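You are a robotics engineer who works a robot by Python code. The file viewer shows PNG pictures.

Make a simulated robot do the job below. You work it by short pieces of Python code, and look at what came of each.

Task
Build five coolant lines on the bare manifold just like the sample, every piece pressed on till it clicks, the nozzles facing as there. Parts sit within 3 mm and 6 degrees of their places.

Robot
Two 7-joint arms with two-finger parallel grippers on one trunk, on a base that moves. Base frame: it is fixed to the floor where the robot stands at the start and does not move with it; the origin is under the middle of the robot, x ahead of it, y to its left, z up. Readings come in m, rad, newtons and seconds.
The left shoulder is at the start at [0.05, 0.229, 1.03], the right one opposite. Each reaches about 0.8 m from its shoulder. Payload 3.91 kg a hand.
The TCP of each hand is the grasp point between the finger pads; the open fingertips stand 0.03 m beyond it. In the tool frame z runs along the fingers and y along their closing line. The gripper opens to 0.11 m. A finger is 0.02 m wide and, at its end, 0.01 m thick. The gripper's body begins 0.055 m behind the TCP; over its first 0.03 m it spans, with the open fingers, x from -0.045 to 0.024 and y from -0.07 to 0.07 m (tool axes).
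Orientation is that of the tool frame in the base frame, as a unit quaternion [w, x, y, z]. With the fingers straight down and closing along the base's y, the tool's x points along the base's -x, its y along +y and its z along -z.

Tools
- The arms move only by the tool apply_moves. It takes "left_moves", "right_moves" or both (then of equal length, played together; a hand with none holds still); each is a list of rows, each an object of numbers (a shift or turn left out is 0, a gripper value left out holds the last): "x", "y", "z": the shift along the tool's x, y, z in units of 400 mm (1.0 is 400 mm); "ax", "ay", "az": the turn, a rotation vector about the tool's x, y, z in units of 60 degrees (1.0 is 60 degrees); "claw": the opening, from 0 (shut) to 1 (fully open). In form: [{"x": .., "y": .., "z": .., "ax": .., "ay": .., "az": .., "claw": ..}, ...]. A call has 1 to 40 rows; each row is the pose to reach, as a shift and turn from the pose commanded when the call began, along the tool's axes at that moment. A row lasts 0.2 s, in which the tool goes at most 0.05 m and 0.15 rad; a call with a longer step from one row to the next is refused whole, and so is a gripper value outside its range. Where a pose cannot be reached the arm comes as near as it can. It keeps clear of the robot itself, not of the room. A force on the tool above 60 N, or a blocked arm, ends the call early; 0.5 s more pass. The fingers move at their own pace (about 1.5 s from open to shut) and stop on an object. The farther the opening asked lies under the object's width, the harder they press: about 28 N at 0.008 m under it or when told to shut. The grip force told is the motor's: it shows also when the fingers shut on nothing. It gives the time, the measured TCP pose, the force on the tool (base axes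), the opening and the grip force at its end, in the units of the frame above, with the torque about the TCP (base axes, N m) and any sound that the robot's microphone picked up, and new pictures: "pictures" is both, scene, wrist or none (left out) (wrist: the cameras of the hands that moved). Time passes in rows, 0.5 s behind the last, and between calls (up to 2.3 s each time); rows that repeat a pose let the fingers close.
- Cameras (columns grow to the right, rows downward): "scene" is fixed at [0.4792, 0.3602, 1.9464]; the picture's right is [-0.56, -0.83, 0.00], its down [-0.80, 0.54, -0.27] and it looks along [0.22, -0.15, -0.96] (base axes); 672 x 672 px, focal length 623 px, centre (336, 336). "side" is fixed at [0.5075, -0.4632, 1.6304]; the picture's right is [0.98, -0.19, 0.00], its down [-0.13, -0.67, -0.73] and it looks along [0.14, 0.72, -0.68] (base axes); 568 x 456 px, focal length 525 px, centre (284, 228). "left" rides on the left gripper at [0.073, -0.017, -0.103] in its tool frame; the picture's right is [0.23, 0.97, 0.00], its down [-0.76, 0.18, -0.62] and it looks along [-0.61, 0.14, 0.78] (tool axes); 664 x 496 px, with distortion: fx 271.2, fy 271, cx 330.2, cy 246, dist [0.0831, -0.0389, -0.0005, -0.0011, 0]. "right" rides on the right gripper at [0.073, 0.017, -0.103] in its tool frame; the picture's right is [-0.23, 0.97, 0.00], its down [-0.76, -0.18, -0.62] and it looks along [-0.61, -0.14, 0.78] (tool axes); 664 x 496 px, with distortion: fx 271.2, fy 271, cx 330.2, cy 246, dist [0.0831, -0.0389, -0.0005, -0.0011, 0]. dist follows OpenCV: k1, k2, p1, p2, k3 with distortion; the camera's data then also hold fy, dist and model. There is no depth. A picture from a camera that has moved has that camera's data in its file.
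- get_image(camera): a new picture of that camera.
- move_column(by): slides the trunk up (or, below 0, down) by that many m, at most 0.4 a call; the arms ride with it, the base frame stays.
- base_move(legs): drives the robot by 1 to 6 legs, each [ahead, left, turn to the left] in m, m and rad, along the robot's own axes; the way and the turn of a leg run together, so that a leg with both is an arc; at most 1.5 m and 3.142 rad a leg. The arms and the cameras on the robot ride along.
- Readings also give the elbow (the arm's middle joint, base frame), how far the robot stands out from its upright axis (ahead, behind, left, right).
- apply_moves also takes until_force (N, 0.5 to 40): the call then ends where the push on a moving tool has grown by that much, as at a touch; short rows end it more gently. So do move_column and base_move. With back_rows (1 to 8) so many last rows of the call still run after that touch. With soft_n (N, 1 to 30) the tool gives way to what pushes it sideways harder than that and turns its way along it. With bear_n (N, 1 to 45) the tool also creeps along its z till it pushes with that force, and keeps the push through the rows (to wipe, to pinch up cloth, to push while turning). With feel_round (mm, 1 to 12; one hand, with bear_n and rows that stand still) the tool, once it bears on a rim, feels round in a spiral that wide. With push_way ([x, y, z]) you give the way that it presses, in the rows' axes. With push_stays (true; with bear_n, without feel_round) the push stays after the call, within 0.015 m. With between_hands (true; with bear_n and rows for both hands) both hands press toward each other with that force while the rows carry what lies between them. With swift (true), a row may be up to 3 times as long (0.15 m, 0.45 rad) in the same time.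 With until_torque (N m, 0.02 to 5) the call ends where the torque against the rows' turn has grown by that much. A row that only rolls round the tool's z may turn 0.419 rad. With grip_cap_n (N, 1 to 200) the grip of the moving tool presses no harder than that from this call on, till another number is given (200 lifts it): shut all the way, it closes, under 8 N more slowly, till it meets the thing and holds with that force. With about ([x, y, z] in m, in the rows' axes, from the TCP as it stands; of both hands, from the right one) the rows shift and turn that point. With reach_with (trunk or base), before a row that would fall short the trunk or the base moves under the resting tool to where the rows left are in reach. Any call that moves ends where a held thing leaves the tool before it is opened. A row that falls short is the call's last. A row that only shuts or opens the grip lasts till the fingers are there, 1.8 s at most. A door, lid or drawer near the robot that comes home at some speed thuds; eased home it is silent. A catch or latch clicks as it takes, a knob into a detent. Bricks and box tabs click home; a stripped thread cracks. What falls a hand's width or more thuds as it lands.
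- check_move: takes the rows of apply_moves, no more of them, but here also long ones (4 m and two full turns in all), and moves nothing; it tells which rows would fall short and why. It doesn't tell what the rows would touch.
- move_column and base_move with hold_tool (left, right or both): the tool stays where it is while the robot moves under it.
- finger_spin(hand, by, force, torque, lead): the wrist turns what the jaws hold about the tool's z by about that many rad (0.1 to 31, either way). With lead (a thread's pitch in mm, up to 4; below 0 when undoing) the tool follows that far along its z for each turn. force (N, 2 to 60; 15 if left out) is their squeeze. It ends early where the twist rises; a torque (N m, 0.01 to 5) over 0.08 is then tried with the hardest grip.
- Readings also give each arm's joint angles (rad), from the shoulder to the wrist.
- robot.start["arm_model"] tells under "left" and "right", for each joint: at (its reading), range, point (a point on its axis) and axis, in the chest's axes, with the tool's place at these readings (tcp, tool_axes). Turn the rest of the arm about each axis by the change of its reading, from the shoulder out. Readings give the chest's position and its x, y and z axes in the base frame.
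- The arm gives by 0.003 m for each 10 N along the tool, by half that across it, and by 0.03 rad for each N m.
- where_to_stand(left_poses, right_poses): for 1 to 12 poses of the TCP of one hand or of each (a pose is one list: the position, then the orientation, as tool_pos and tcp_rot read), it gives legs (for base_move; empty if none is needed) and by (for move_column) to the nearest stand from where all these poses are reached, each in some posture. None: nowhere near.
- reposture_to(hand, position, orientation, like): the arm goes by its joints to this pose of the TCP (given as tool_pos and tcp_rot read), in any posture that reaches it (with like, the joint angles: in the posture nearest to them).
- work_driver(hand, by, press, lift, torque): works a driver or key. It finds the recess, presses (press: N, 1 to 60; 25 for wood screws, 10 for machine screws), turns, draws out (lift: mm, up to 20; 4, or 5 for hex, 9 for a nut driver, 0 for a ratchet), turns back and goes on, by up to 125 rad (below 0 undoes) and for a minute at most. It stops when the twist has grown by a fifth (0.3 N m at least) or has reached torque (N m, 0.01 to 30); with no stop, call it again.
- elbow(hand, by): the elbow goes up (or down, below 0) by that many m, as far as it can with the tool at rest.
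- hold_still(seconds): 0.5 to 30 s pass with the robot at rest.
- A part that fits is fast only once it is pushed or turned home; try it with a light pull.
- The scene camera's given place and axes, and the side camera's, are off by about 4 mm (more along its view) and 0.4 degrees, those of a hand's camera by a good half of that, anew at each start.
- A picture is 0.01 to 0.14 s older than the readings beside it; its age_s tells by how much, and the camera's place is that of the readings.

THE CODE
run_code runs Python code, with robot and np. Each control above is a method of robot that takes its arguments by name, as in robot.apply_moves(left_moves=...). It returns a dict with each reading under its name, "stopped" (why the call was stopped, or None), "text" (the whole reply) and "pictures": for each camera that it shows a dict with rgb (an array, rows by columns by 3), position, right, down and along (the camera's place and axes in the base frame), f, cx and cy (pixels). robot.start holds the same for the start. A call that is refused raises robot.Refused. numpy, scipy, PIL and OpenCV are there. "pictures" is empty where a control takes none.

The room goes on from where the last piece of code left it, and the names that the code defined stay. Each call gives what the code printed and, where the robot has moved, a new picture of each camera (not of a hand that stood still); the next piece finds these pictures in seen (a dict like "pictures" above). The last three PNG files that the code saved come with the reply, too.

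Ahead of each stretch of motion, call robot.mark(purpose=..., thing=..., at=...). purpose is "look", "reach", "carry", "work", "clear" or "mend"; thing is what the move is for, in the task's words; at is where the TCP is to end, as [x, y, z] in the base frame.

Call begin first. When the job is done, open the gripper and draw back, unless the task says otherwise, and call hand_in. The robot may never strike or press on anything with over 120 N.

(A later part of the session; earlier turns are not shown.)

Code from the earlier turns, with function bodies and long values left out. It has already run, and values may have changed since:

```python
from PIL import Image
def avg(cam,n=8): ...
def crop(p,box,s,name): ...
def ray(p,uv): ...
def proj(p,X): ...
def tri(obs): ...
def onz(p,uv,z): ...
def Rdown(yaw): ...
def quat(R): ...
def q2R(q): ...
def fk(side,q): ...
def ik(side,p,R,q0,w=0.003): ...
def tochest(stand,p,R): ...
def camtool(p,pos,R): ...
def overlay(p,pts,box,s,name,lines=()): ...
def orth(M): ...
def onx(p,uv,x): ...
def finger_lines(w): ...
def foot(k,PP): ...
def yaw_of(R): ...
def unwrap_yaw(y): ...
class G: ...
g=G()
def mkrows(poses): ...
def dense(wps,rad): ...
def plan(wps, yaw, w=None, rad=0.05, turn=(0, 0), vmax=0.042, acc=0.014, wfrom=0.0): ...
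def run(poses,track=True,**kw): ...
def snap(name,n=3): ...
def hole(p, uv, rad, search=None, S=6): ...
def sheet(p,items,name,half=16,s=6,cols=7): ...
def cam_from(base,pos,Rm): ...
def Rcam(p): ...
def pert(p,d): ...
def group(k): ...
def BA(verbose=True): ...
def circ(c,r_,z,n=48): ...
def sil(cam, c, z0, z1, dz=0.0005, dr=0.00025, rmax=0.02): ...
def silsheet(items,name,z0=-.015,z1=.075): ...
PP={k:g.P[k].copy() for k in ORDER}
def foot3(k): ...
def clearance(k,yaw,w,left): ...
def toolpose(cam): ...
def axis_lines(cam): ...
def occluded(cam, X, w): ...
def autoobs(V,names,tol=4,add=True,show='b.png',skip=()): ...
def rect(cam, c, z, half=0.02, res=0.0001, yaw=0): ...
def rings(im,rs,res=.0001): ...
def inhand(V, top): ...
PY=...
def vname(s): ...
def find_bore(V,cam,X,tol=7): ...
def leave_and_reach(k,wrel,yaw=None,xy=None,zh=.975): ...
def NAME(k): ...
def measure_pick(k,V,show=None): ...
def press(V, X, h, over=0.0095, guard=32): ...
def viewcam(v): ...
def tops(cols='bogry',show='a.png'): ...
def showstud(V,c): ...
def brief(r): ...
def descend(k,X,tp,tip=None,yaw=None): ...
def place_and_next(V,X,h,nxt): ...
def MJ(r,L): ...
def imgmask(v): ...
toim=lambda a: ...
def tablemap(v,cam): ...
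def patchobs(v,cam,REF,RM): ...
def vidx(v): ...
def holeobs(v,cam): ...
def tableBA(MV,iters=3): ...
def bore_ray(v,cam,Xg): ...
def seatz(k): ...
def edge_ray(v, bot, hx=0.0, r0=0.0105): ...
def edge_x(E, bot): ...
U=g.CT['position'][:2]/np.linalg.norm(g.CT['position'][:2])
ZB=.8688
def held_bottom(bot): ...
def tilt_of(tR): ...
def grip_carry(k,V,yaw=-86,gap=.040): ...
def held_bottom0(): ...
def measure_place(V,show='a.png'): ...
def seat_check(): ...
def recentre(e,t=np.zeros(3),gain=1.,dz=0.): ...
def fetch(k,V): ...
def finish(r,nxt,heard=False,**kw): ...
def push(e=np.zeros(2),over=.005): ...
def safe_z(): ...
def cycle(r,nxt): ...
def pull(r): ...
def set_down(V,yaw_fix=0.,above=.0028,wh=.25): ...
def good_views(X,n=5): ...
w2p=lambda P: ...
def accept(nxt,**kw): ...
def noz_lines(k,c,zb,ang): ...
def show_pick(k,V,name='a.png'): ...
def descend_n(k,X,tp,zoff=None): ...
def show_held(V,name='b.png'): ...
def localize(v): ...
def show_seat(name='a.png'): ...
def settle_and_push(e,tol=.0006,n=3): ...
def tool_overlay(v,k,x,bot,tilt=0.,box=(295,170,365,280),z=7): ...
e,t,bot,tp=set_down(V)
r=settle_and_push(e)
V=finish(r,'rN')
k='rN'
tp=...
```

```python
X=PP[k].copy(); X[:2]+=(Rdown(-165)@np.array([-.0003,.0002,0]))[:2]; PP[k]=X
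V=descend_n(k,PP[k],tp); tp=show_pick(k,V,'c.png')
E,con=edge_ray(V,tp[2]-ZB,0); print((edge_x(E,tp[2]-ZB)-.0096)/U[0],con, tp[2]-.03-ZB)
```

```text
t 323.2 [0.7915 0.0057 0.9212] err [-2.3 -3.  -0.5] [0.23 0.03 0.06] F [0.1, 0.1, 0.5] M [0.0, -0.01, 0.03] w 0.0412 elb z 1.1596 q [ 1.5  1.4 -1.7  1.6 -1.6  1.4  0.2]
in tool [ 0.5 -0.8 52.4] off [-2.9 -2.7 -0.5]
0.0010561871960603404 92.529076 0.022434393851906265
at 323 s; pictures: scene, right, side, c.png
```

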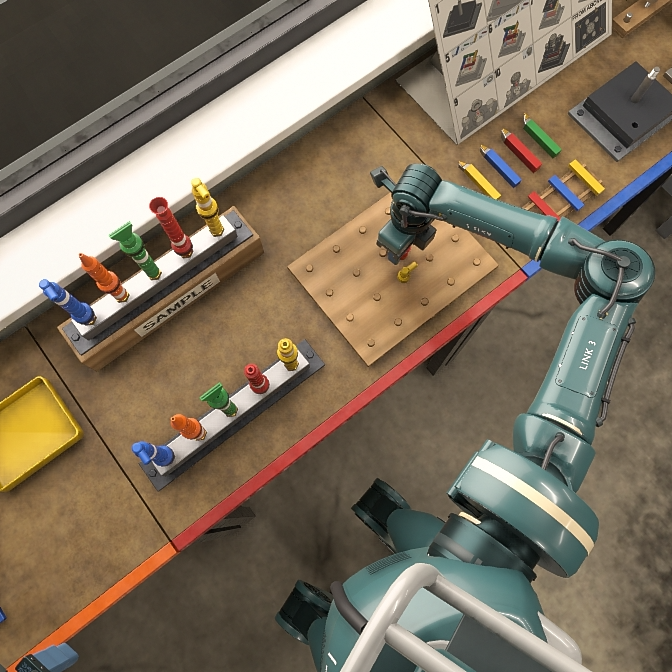

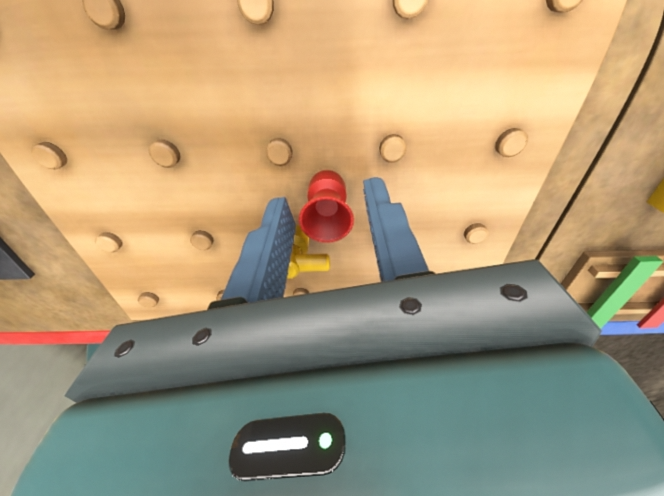

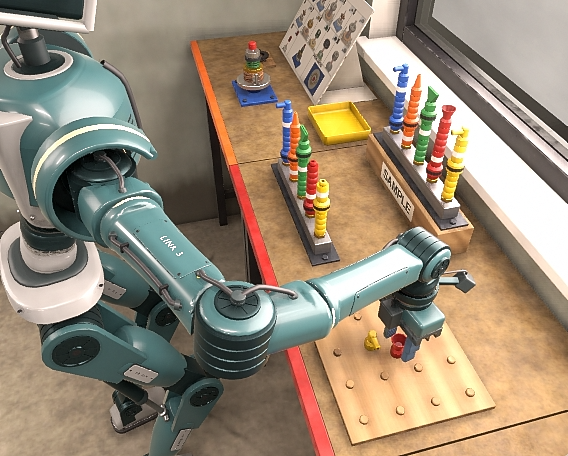

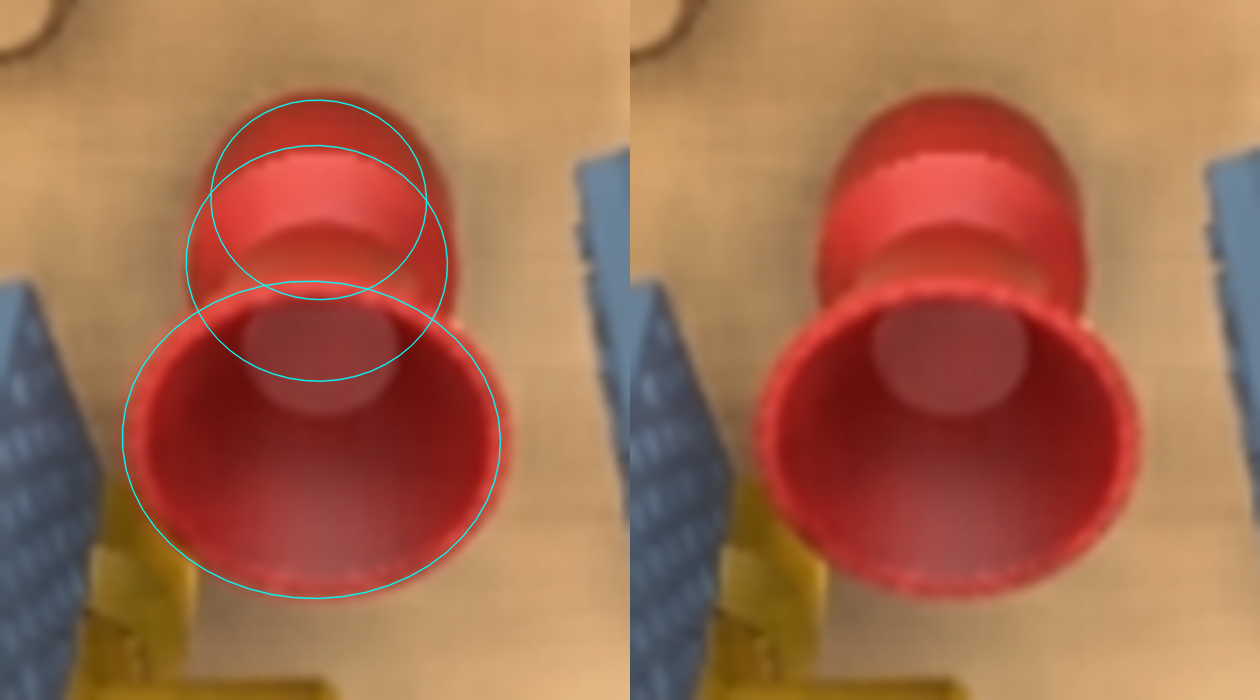

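```python
V=grip_carry('rN',V,yaw=-86)
if V is not None:
    X,h,ok=measure_place(V); print(ok,g.port['r'],g.height['r'],g.hold)
    a=tool_overlay(g.Vshut,'rN',h[0],g.hold['bot'],box=(290,160,365,260)); b=tool_overlay(g.Vover,'rN',h[0],g.hold['bot'],box=(290,160,365,260))
    Image.fromarray(np.concatenate([a,b],1)).save('c.png')
```

```text
t 323.9 [0.7914 0.0056 0.9212] err [-2.4 -3.1 -0.5] [0.23 0.03 0.06] F [0.4, -0.2, -0.2] M [0.02, -0.02, -0.01] w 0.0253 elb z 1.1596 q [ 1.5  1.4 -1.7  1.6 -1.6  1.4  0.2]
t 327.5 [0.7201 0.3552 1.1259] err [-1.9  0.5 -1.9] [ 0.01 -0.32 -0.35] F [0.0, -0.5, -0.5] M [-0.01, -0.03, 0.01] w 0.0253 elb z 1.2516 q [ 1.9  0.7 -1.5  1.7 -1.3  1.8 -0.2]
ball seen - known [0.5 0.3 0. ] size 1.04 fit (109, 0, 0.063, []) | in hand [1.31 1.42] | off centre [-0.35  2.07 39.81] lean [ 0.02 -0.13] vs cmd [-1.57  0.33 -1.19]
True [0.72095144 0.35435271 0.91275   ] 1.03435 {'k': 'rN', 'top': np.float64(0.01374063660657776), 'bot': np.float64(0.05243439385190629), 'n': array([6.67986760e-04, 0.00000000e+00, 9.99999777e-01]), 'x0': np.float64(0.0005133363967783047), 'yaw_pick': np.float64(-164.9791036671267)}
at 327 s; pictures: scene, right, side, a.png, c.png
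```

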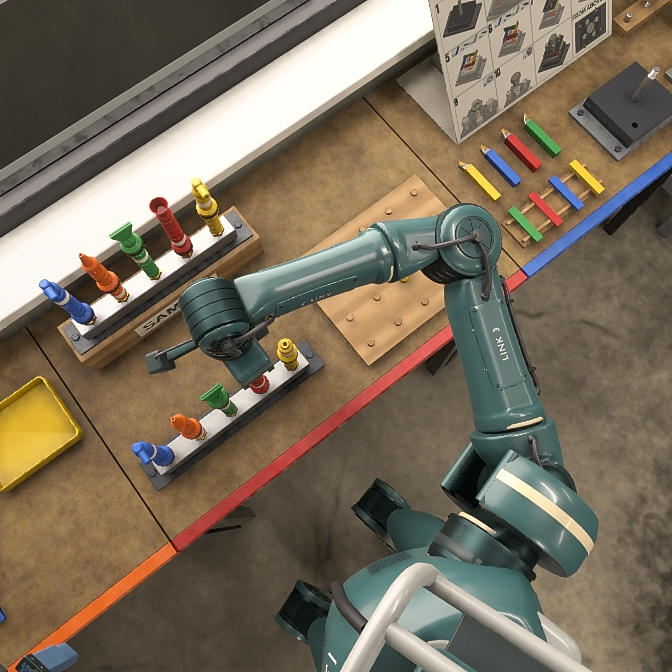

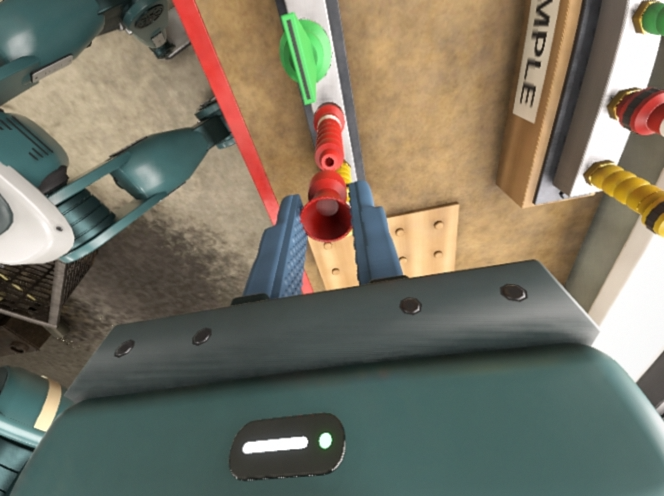

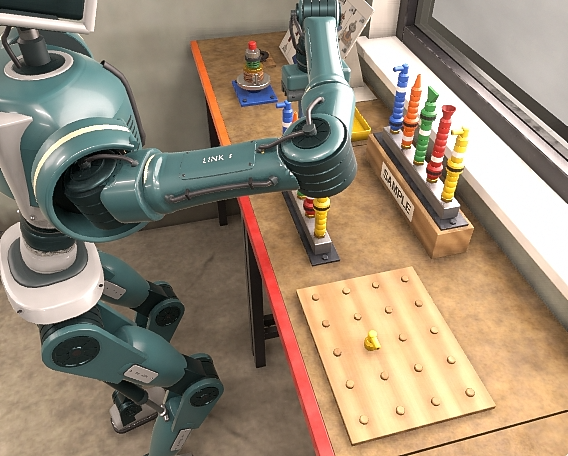

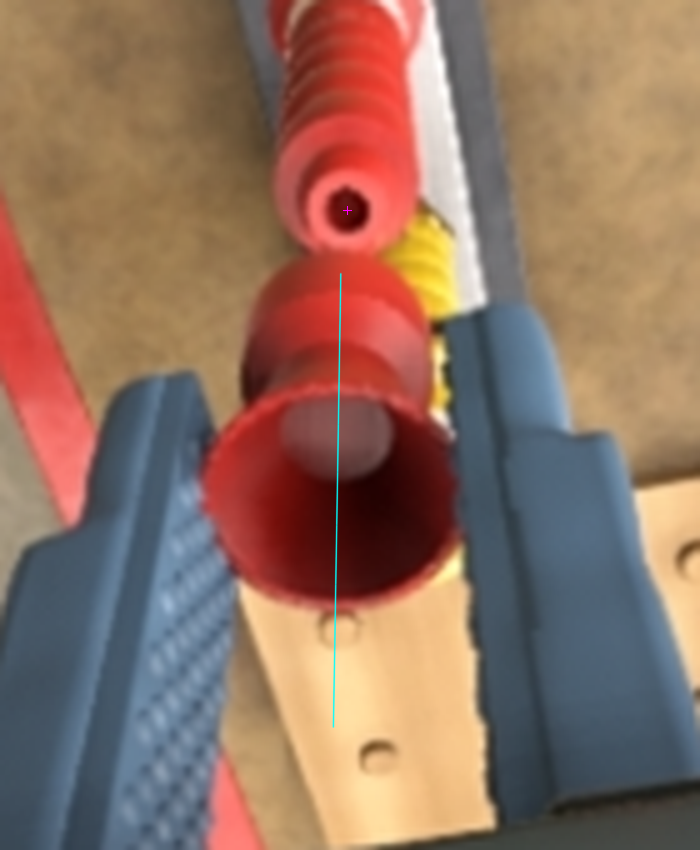

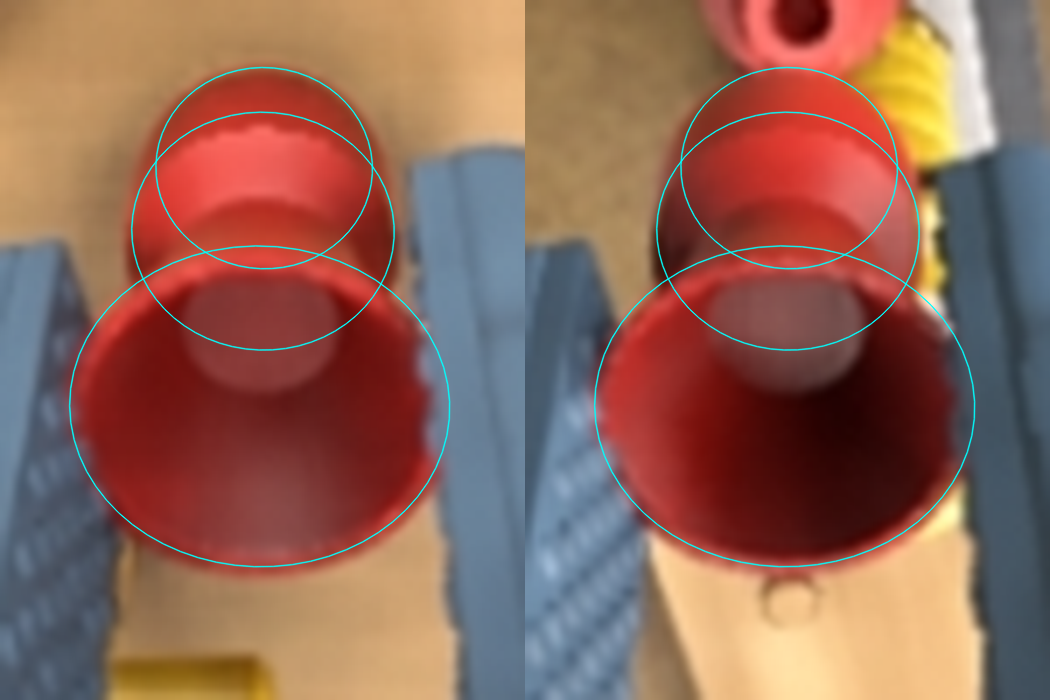

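```python
g.port['r'][:2]+=0.7*np.array([.0005,.0003])
e,t,bot,tp=set_down(V); show_seat()
```

```text
t 329.3 [0.721  0.3531 1.0789] err [-1.4 -1.3 -1.2] [ 0.18 -0.22 -0.35] F [0.1, -0.3, -0.4] M [0.02, 0.02, 0.04] w 0.0253 elb z 1.2265 q [ 1.8  0.7 -1.6  1.8 -1.4  1.7 -0.2]
  seat: depth in hand 53.81 expected 52.43 x [1.31 1.42] OFF CENTRE [ 0.58 -0.47] lean [ 0.12 -0.23] vs cmd [-0.78 -1.76 -1.92] (102, 0, 0.083, [])
at 329 s; pictures: scene, right, side, a.png
```

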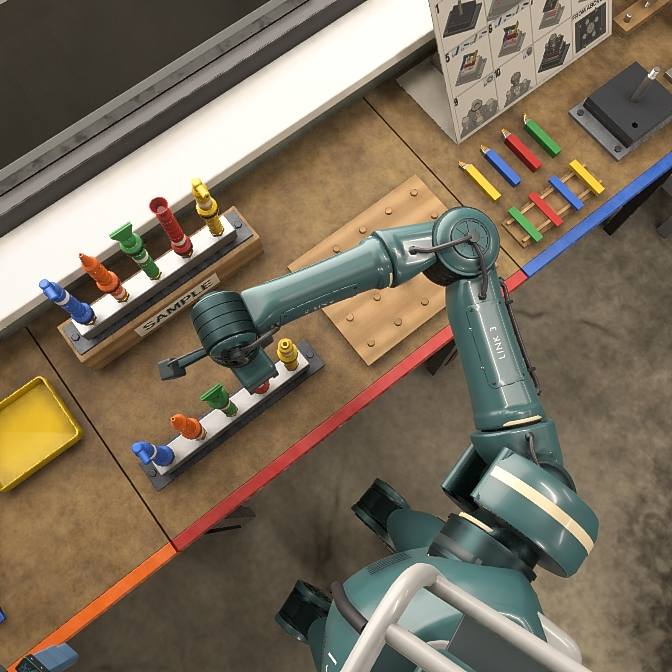

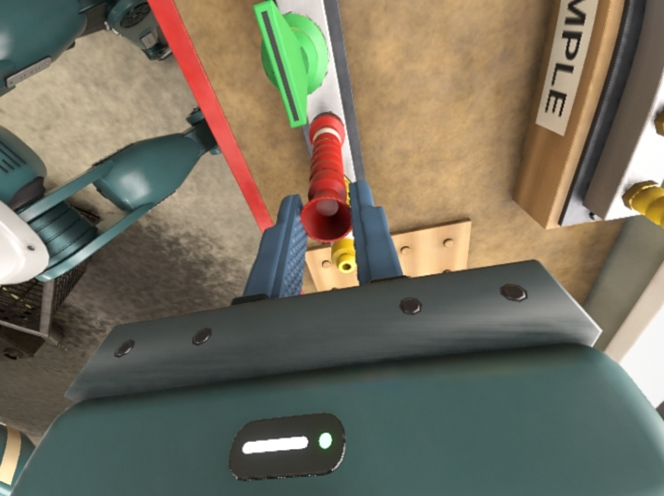

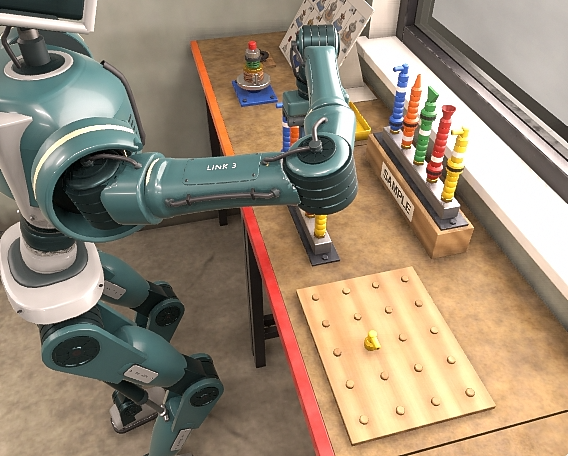

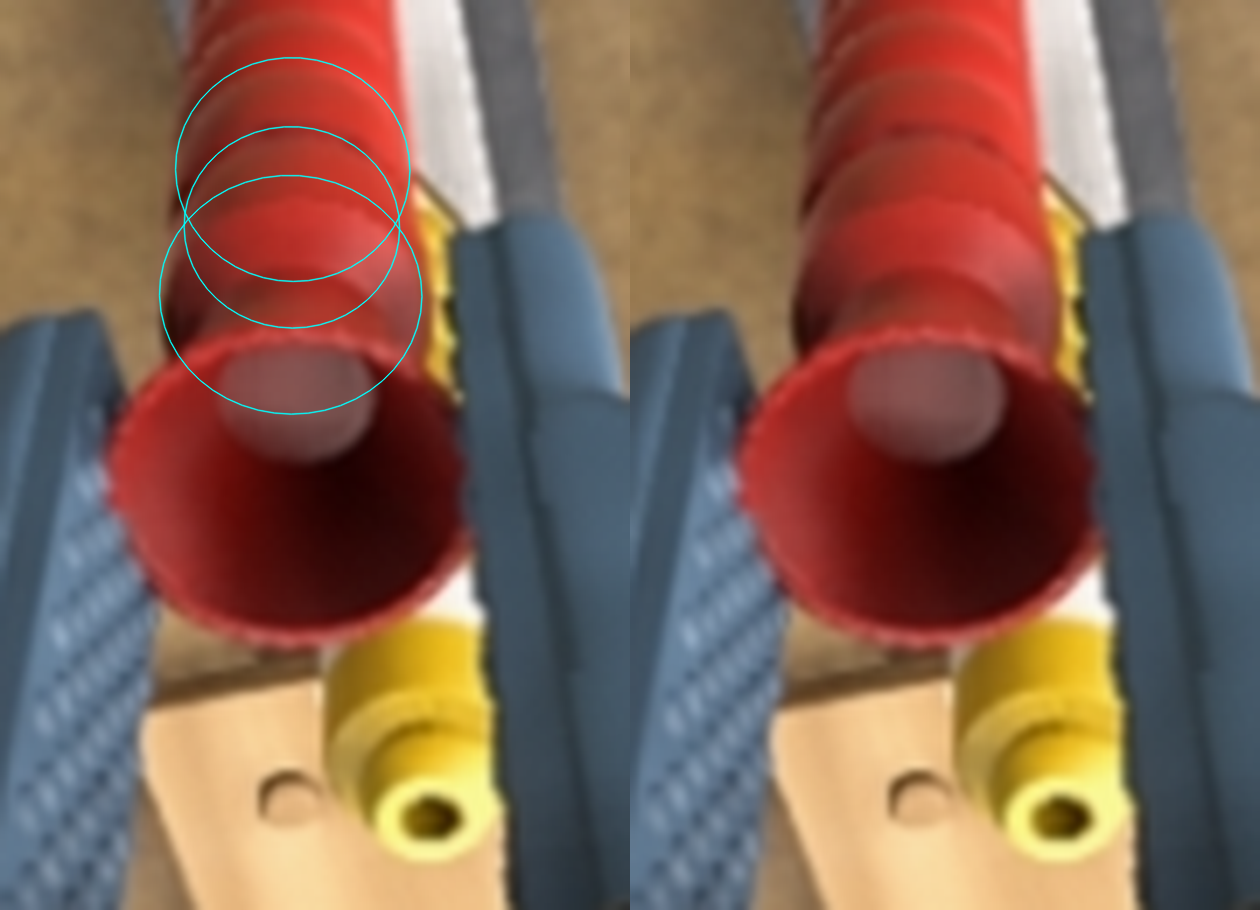

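```python
r=settle_and_push(e)
if r is not None:
    Vp=snap(vname('rN_chk'),2)
    a=tool_overlay(g.Vover,'rN',h[0],g.hold['bot'],box=(290,160,365,260)); b=tool_overlay(Vp,'rN',h[0],g.hold['bot'],box=(290,160,365,260))
    Image.fromarray(np.concatenate([a,b],1)).save('c.png')
```

```text
t 329.8 [0.7206 0.3531 1.0792] err [-1.3 -1.8 -0.9] [ 0.1  -0.31 -0.35] F [-0.4, -0.2, 0.8] M [-0.01, 0.02, 0.01] w 0.0253 elb z 1.2265 q [ 1.8  0.7 -1.6  1.8 -1.4  1.7 -0.2]
  seat: depth in hand 53.89 expected 52.43 x [1.31 1.42] OFF CENTRE [ 0.3  -0.53] lean [ 0.13 -0.23] vs cmd [-0.58 -2.28 -1.85] (102, 0, 0.078, [])
t 330.6 [0.7222 0.3537 1.0789] err [ 0.5 -1.5 -1.2] [ 0.1  -0.31 -0.35] F [0.8, -0.3, -0.2] M [0.07, -0.02, 0.03] w 0.0253 elb z 1.2307 q [ 1.8  0.7 -1.6  1.8 -1.4  1.7 -0.2]
  seat: depth in hand 54.47 expected 52.43 x [1.31 1.42] OFF CENTRE [0.21 0.25] lean [ 0.1  -0.26] vs cmd [-0.54 -1.79 -1.26] (102, 0, 0.08, [])
t 332.4 [0.721  0.353  1.0751] err [-0.6 -2.   2.6] [ 0.02 -0.39 -0.35] F [0.2, -0.5, 8.2] M [-0.12, 0.06, 0.01] w 0.0253 elb z 1.2267 q [ 1.8  0.7 -1.6  1.8 -1.4  1.7 -0.2]
  >> heard: snap
  moment at the manifold joint [-0.04  0.09]
at 332 s; pictures: scene, side, c.png
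```

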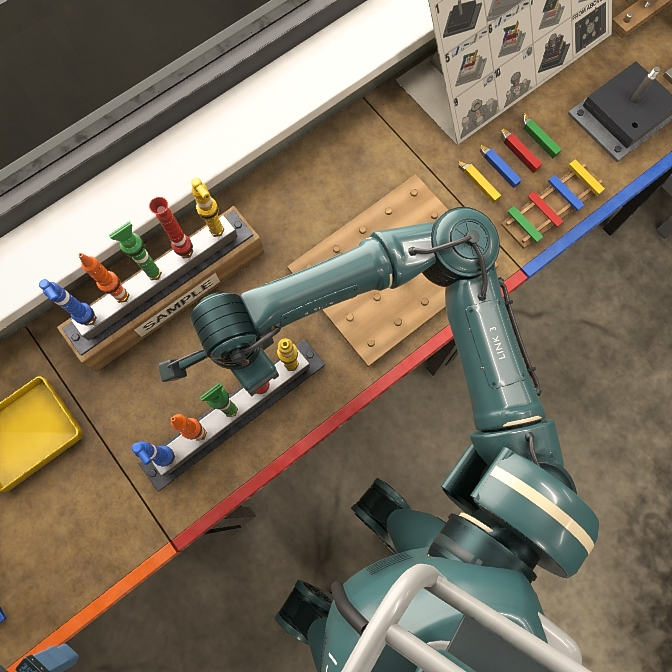

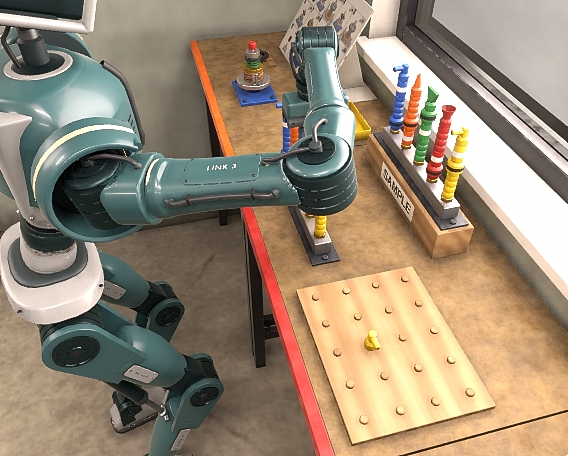

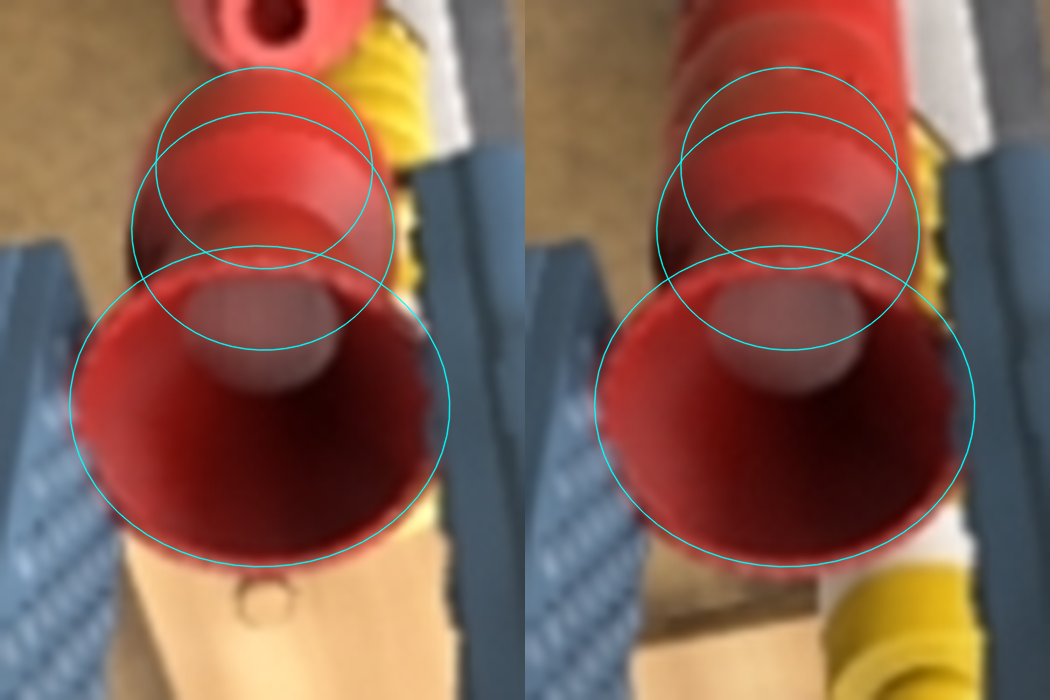

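```python
print(PY['yN'])
V=finish(r,'yN')
k='yN'
if V is not None:
    tp=show_pick(k,V)
    print(tp, g.p, PP[k])
```

```text
-86.2
t 333.3 [0.7212 0.3529 1.0752] err [-0.4 -2.1 -2.6] [ 0.02 -0.23 -0.35] F [-0.3, 0.6, -2.4] M [-0.01, 0.02, 0.04] w 0.0253 elb z 1.2267 q [ 1.8  0.7 -1.6  1.8 -1.4  1.7 -0.2]
rise -0.04 pull -2.4
t 333.9 [0.7202 0.3534 1.0771] err [-1.4 -1.6 -0.7] [ 0.18 -0.22 -0.35] F [-0.1, -0.1, -0.3] M [-0.04, 0.0, -0.02] w 0.0413 elb z 1.2267 q [ 1.8  0.7 -1.6  1.8 -1.4  1.7 -0.2]
t 337.1 [0.7544 0.0306 0.9747] err [-0.8 -0.6 -0.3] [-0.08  0.08 -0.15] F [0.4, 0.0, 0.9] M [0.02, -0.03, 0.04] w 0.0345 elb z 1.1667 q [ 1.6  1.5 -1.6  1.8 -1.6  1.6 -1. ]
in tool [  0.2  -0.5 105.9] off [-1.1 -1.5 -0.3]
[0.75413507 0.02970437 0.97472088] [0.7552 0.0312 0.975 ] [0.7536     0.0298     0.90460671]
at 337 s; pictures: scene, right, side, a.png
```

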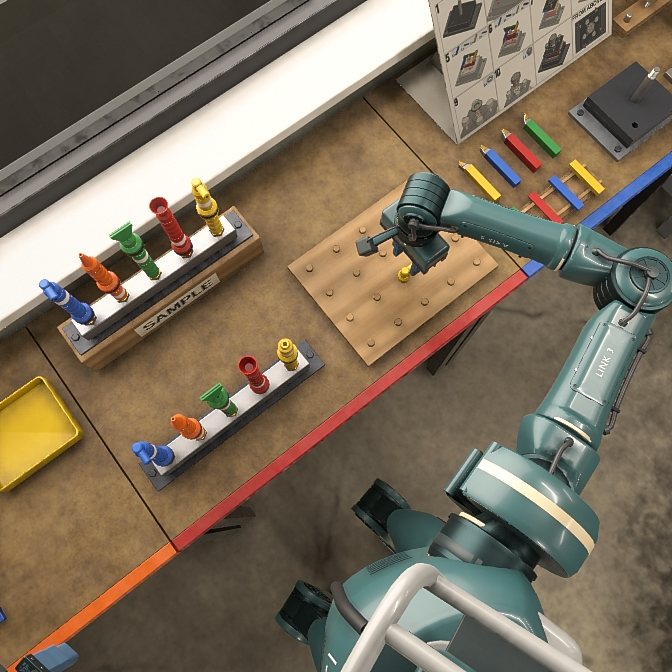

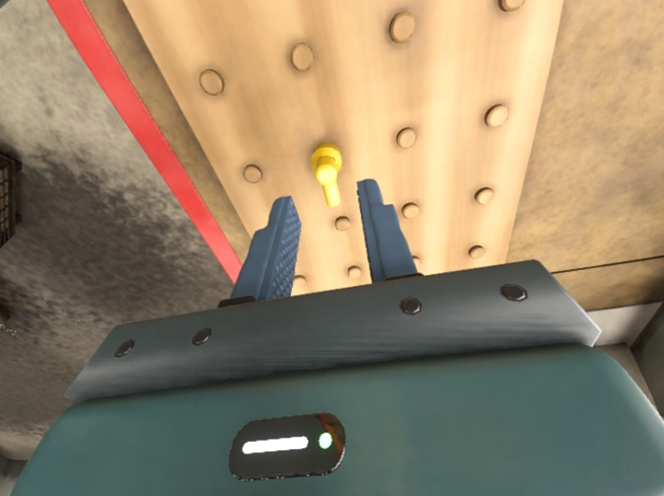

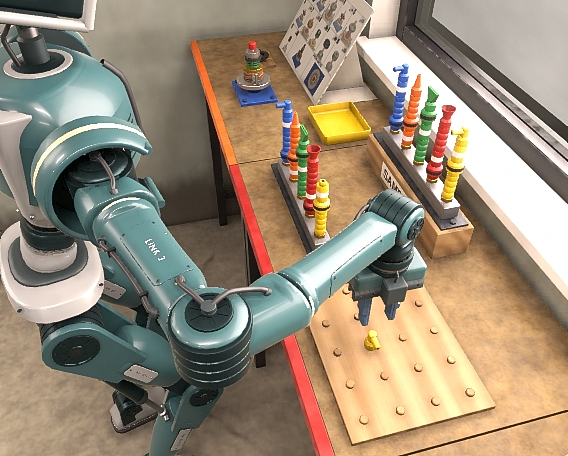

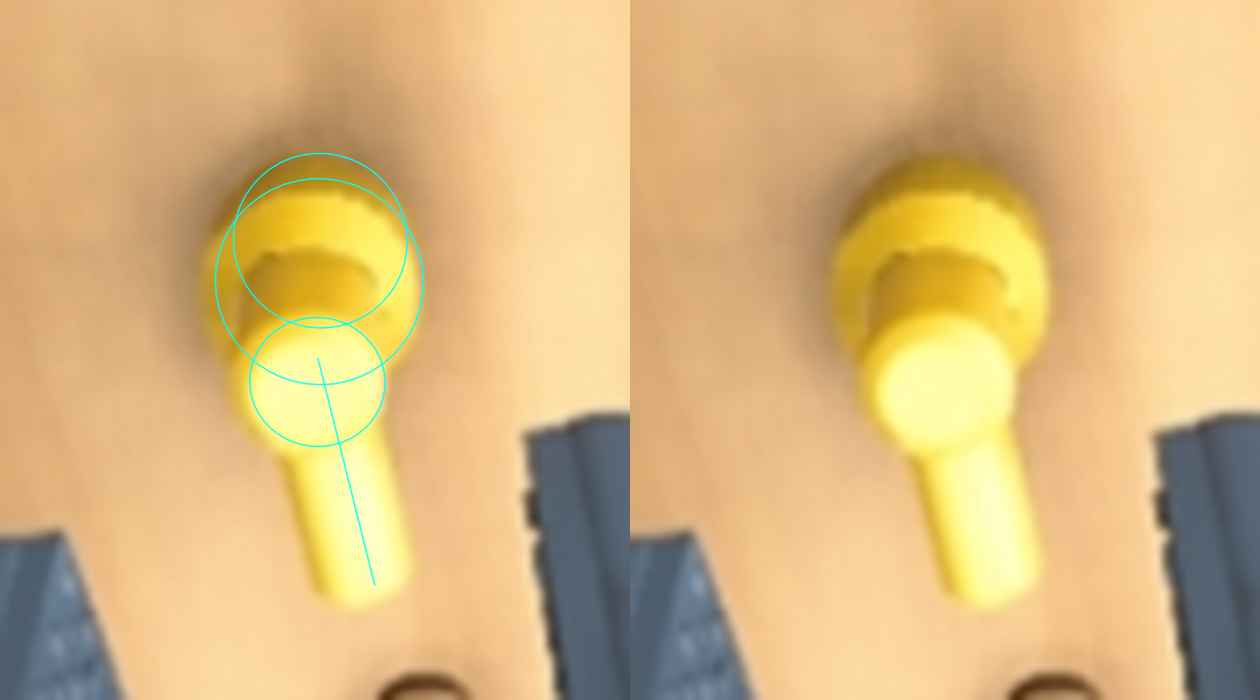

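```python
X=PP[k].copy(); X[:2]+=(Rdown(-86.2)@np.array([0,-.0006,0]))[:2]; PP[k]=X
V=descend_n(k,PP[k],tp); tp=show_pick(k,V,'c.png')
E,con=edge_ray(V,tp[2]-ZB,0); print((edge_x(E,tp[2]-ZB)-.0096)/U[0],con, tp[2]-.03-ZB)
```

```text
t 338.6 [0.7535 0.0293 0.9032] err [-0.9 -1.9 -0.1] [-0.08 -0.08 -0.15] F [-0.6, -0.8, -0.4] M [0.0, 0.0, -0.02] w 0.0345 elb z 1.1631 q [ 1.5  1.5 -1.7  1.8 -1.6  1.3 -1. ]
in tool [-0.2 -0.1 34.4] off [-1.4 -1.2 -0.1]
0.00045227117711515286 49.215885 0.0044415763995434565
at 339 s; pictures: scene, right, side, c.png
```

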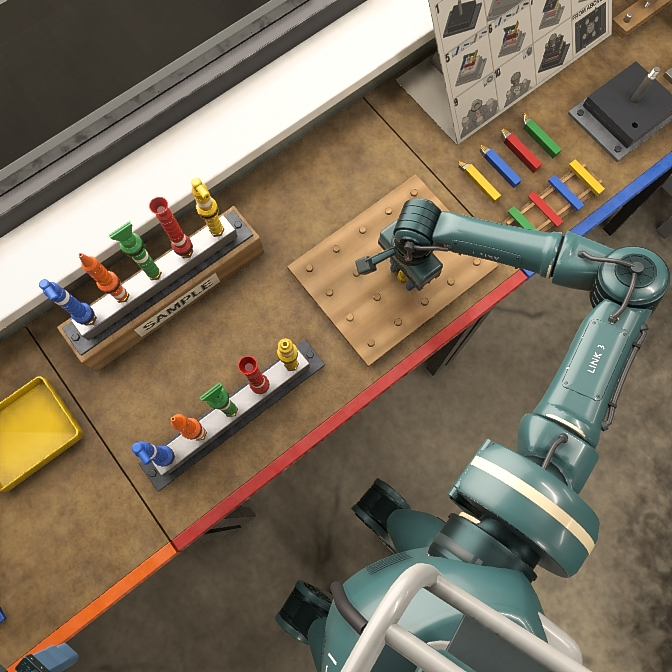

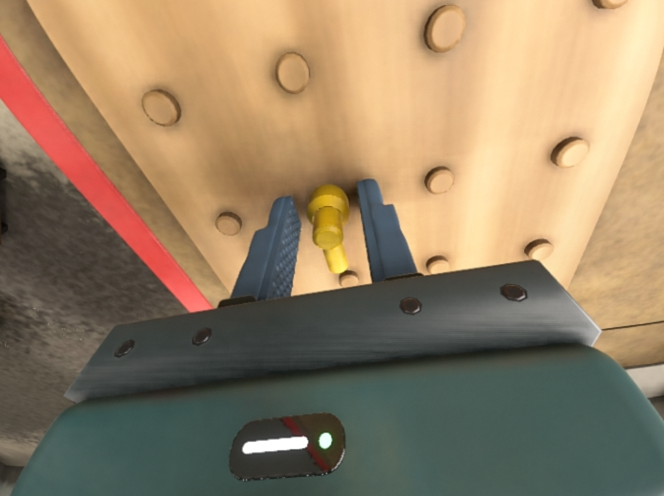

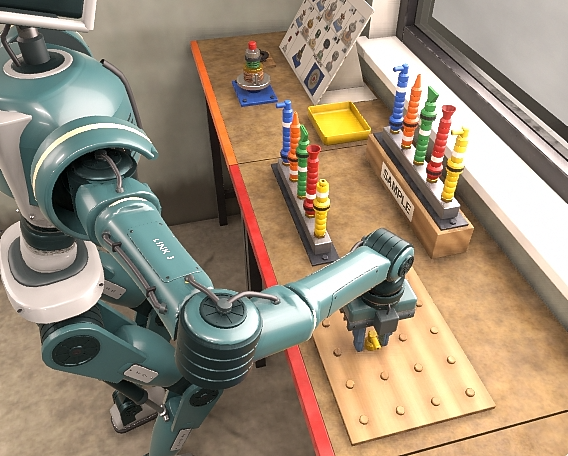

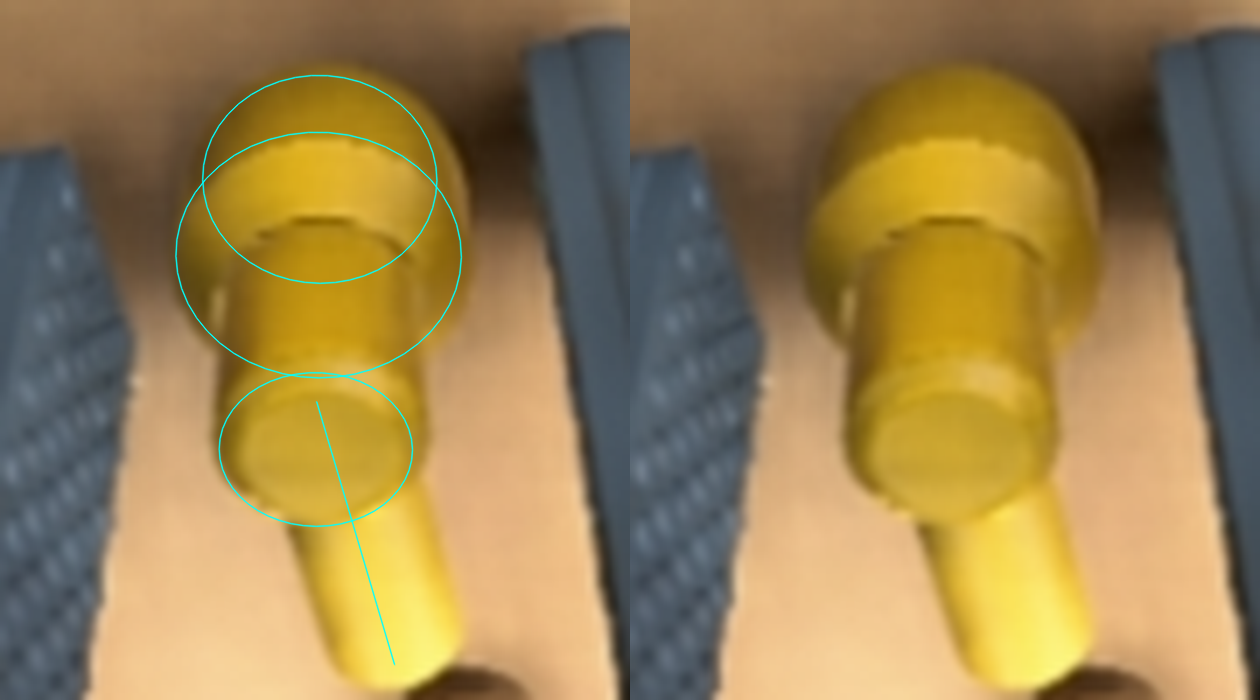

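```python
m=g.port['y']; chk=robot.check_move(right_moves=mkrows([(np.r_[g.p[:2],1.10],g.R,None),(np.r_[m[:2],1.11],Rdown(-176.2),None),(np.r_[m[:2],1.05],Rdown(-176.2),None)]))
print(chk['text'][:500])
if 'short' not in chk['text'] or 'no row' in chk['text'].lower() or 'none' in chk['text'].lower():
    V=grip_carry('yN',V,yaw=-176.2)
    if V is not None:
        X,h,ok=measure_place(V); show_held(V); print(ok,g.port['y'],g.height['y'],g.hold)
        a=tool_overlay(g.Vshut,'yN',h[0],g.hold['bot']); b=tool_overlay(g.Vover,'yN',h[0],g.hold['bot'])
        Image.fromarray(np.concatenate([a,b],1)).save('c.png')
```

```text
every row is in reach
t 339.1 [0.7513 0.0314 0.903 ] err [-3.1  0.2 -0.3] [-0.08 -0.08 -0.15] F [-0.5, 0.3, -0.2] M [0.0, -0.02, -0.03] w 0.0221 elb z 1.1631 q [ 1.5  1.5 -1.7  1.8 -1.6  1.3 -1. ]
t 342.9 [0.7261 0.2906 1.1081] err [-0.7 -1.9 -1.7] [-0.11 -0.    0.1 ] F [-0.4, 0.5, -0.7] M [0.02, 0.05, -0.02] w 0.022 elb z 1.2203 q [ 1.8  0.9 -1.5  1.8 -1.3  1.8  1.3]
ball seen - known [ 0.1  -0.07  0.  ] size 1.02 fit (76, 0, 0.128, []) | in hand [-0.51 -0.09] | off centre [-1.    0.5  39.06] lean [-0.17 -0.1 ] vs cmd [-2.34 -1.11 -1.94]
True [0.72521859 0.29053683 0.91275   ] 1.03435 {'k': 'yN', 'top': np.float64(-0.001365134598475537), 'bot': np.float64(0.03444157639954348), 'n': array([7.35364527e-04, 0.00000000e+00, 9.99999730e-01]), 'x0': np.float64(-0.0001927372990085976), 'yaw_pick': np.float64(-86.33860330557644)}
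at 343 s; pictures: scene, right, side, a.png, b.png, c.png
```

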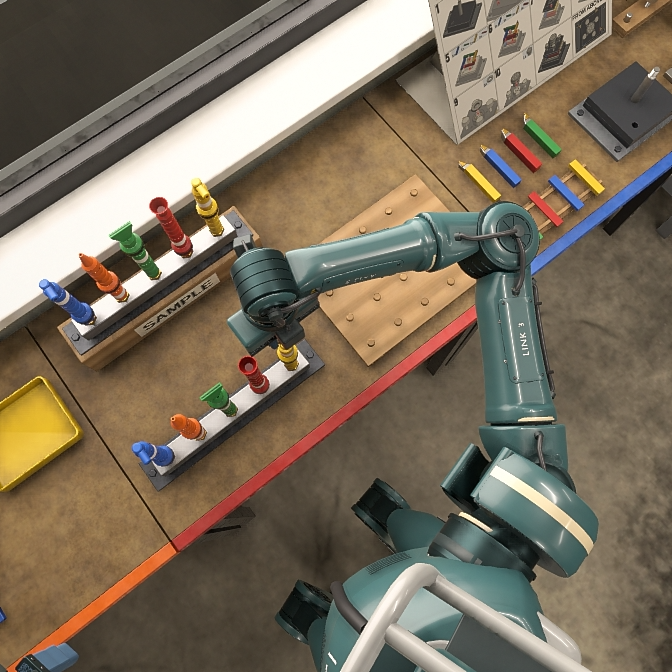

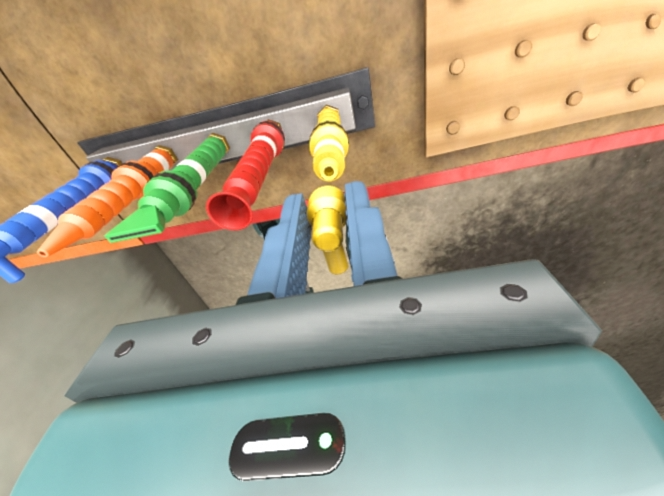

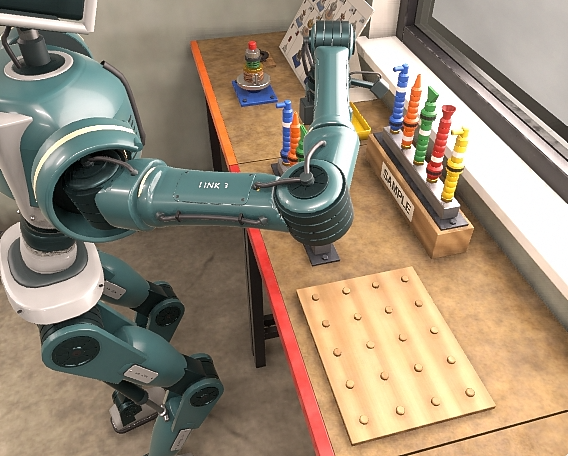

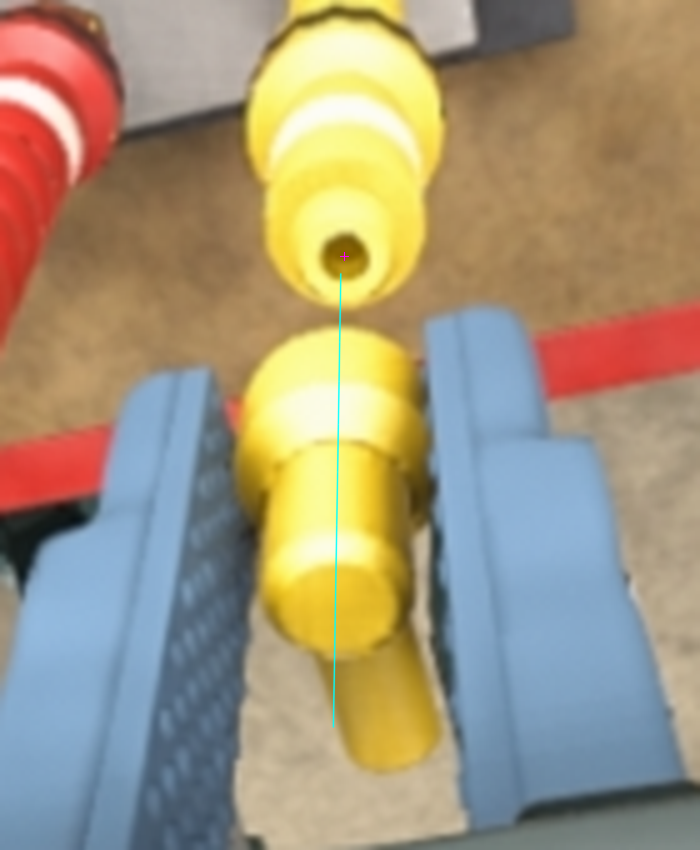

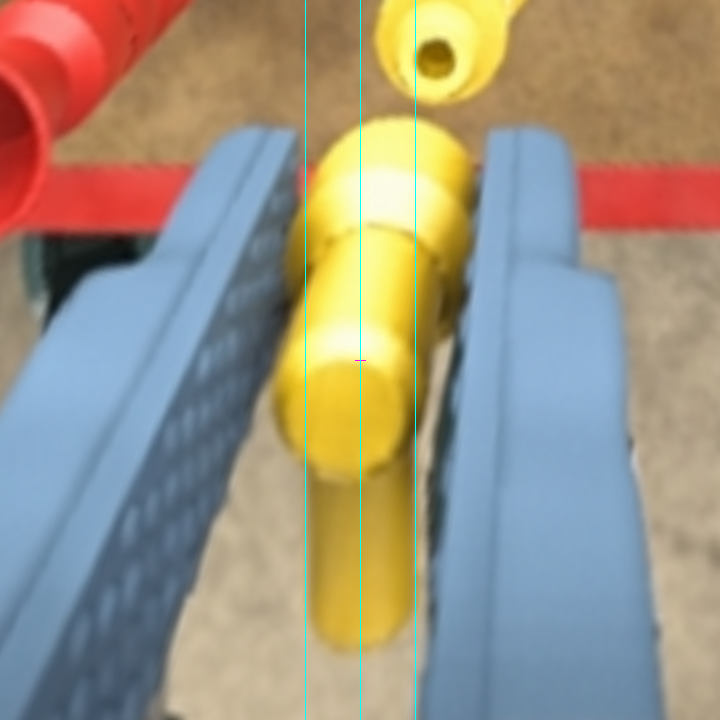

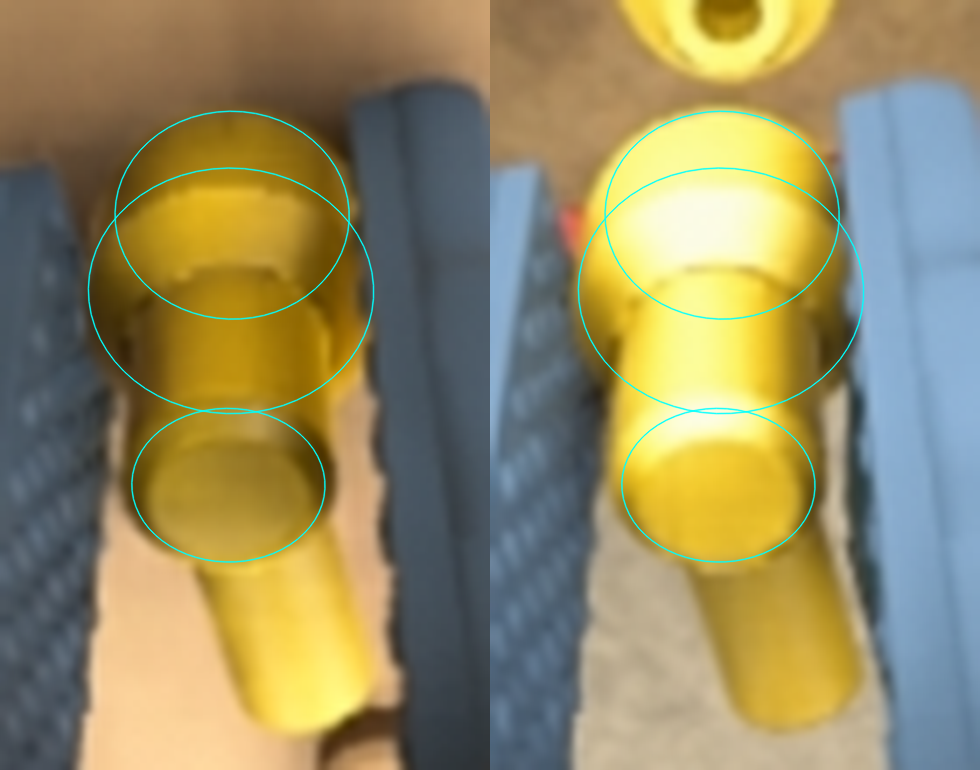

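```python
Vy_over=V; held_bottom0()
g.port['y'][:2]+=0.7*np.array([.0001,-.00007])
e,t,bot,tp=set_down(V,wh=.45); show_seat()
```

```text
t 344.5 [0.7265 0.2908 1.0621] err [-0.9 -1.4  0. ] [-0.32 -0.06  0.1 ] F [0.1, -0.4, -0.5] M [-0.02, 0.0, 0.03] w 0.022 elb z 1.1993 q [ 1.7  0.9 -1.5  1.9 -1.4  1.7  1.3]
  seat: depth in hand 37.03 expected 34.44 x [-0.51 -0.51] OFF CENTRE [-0.31  0.96] lean [-0.3  -0.11] vs cmd [-2.   -0.34 -0.71] (72, 0, 0.15, [])
at 345 s; pictures: scene, right, side, a.png
```

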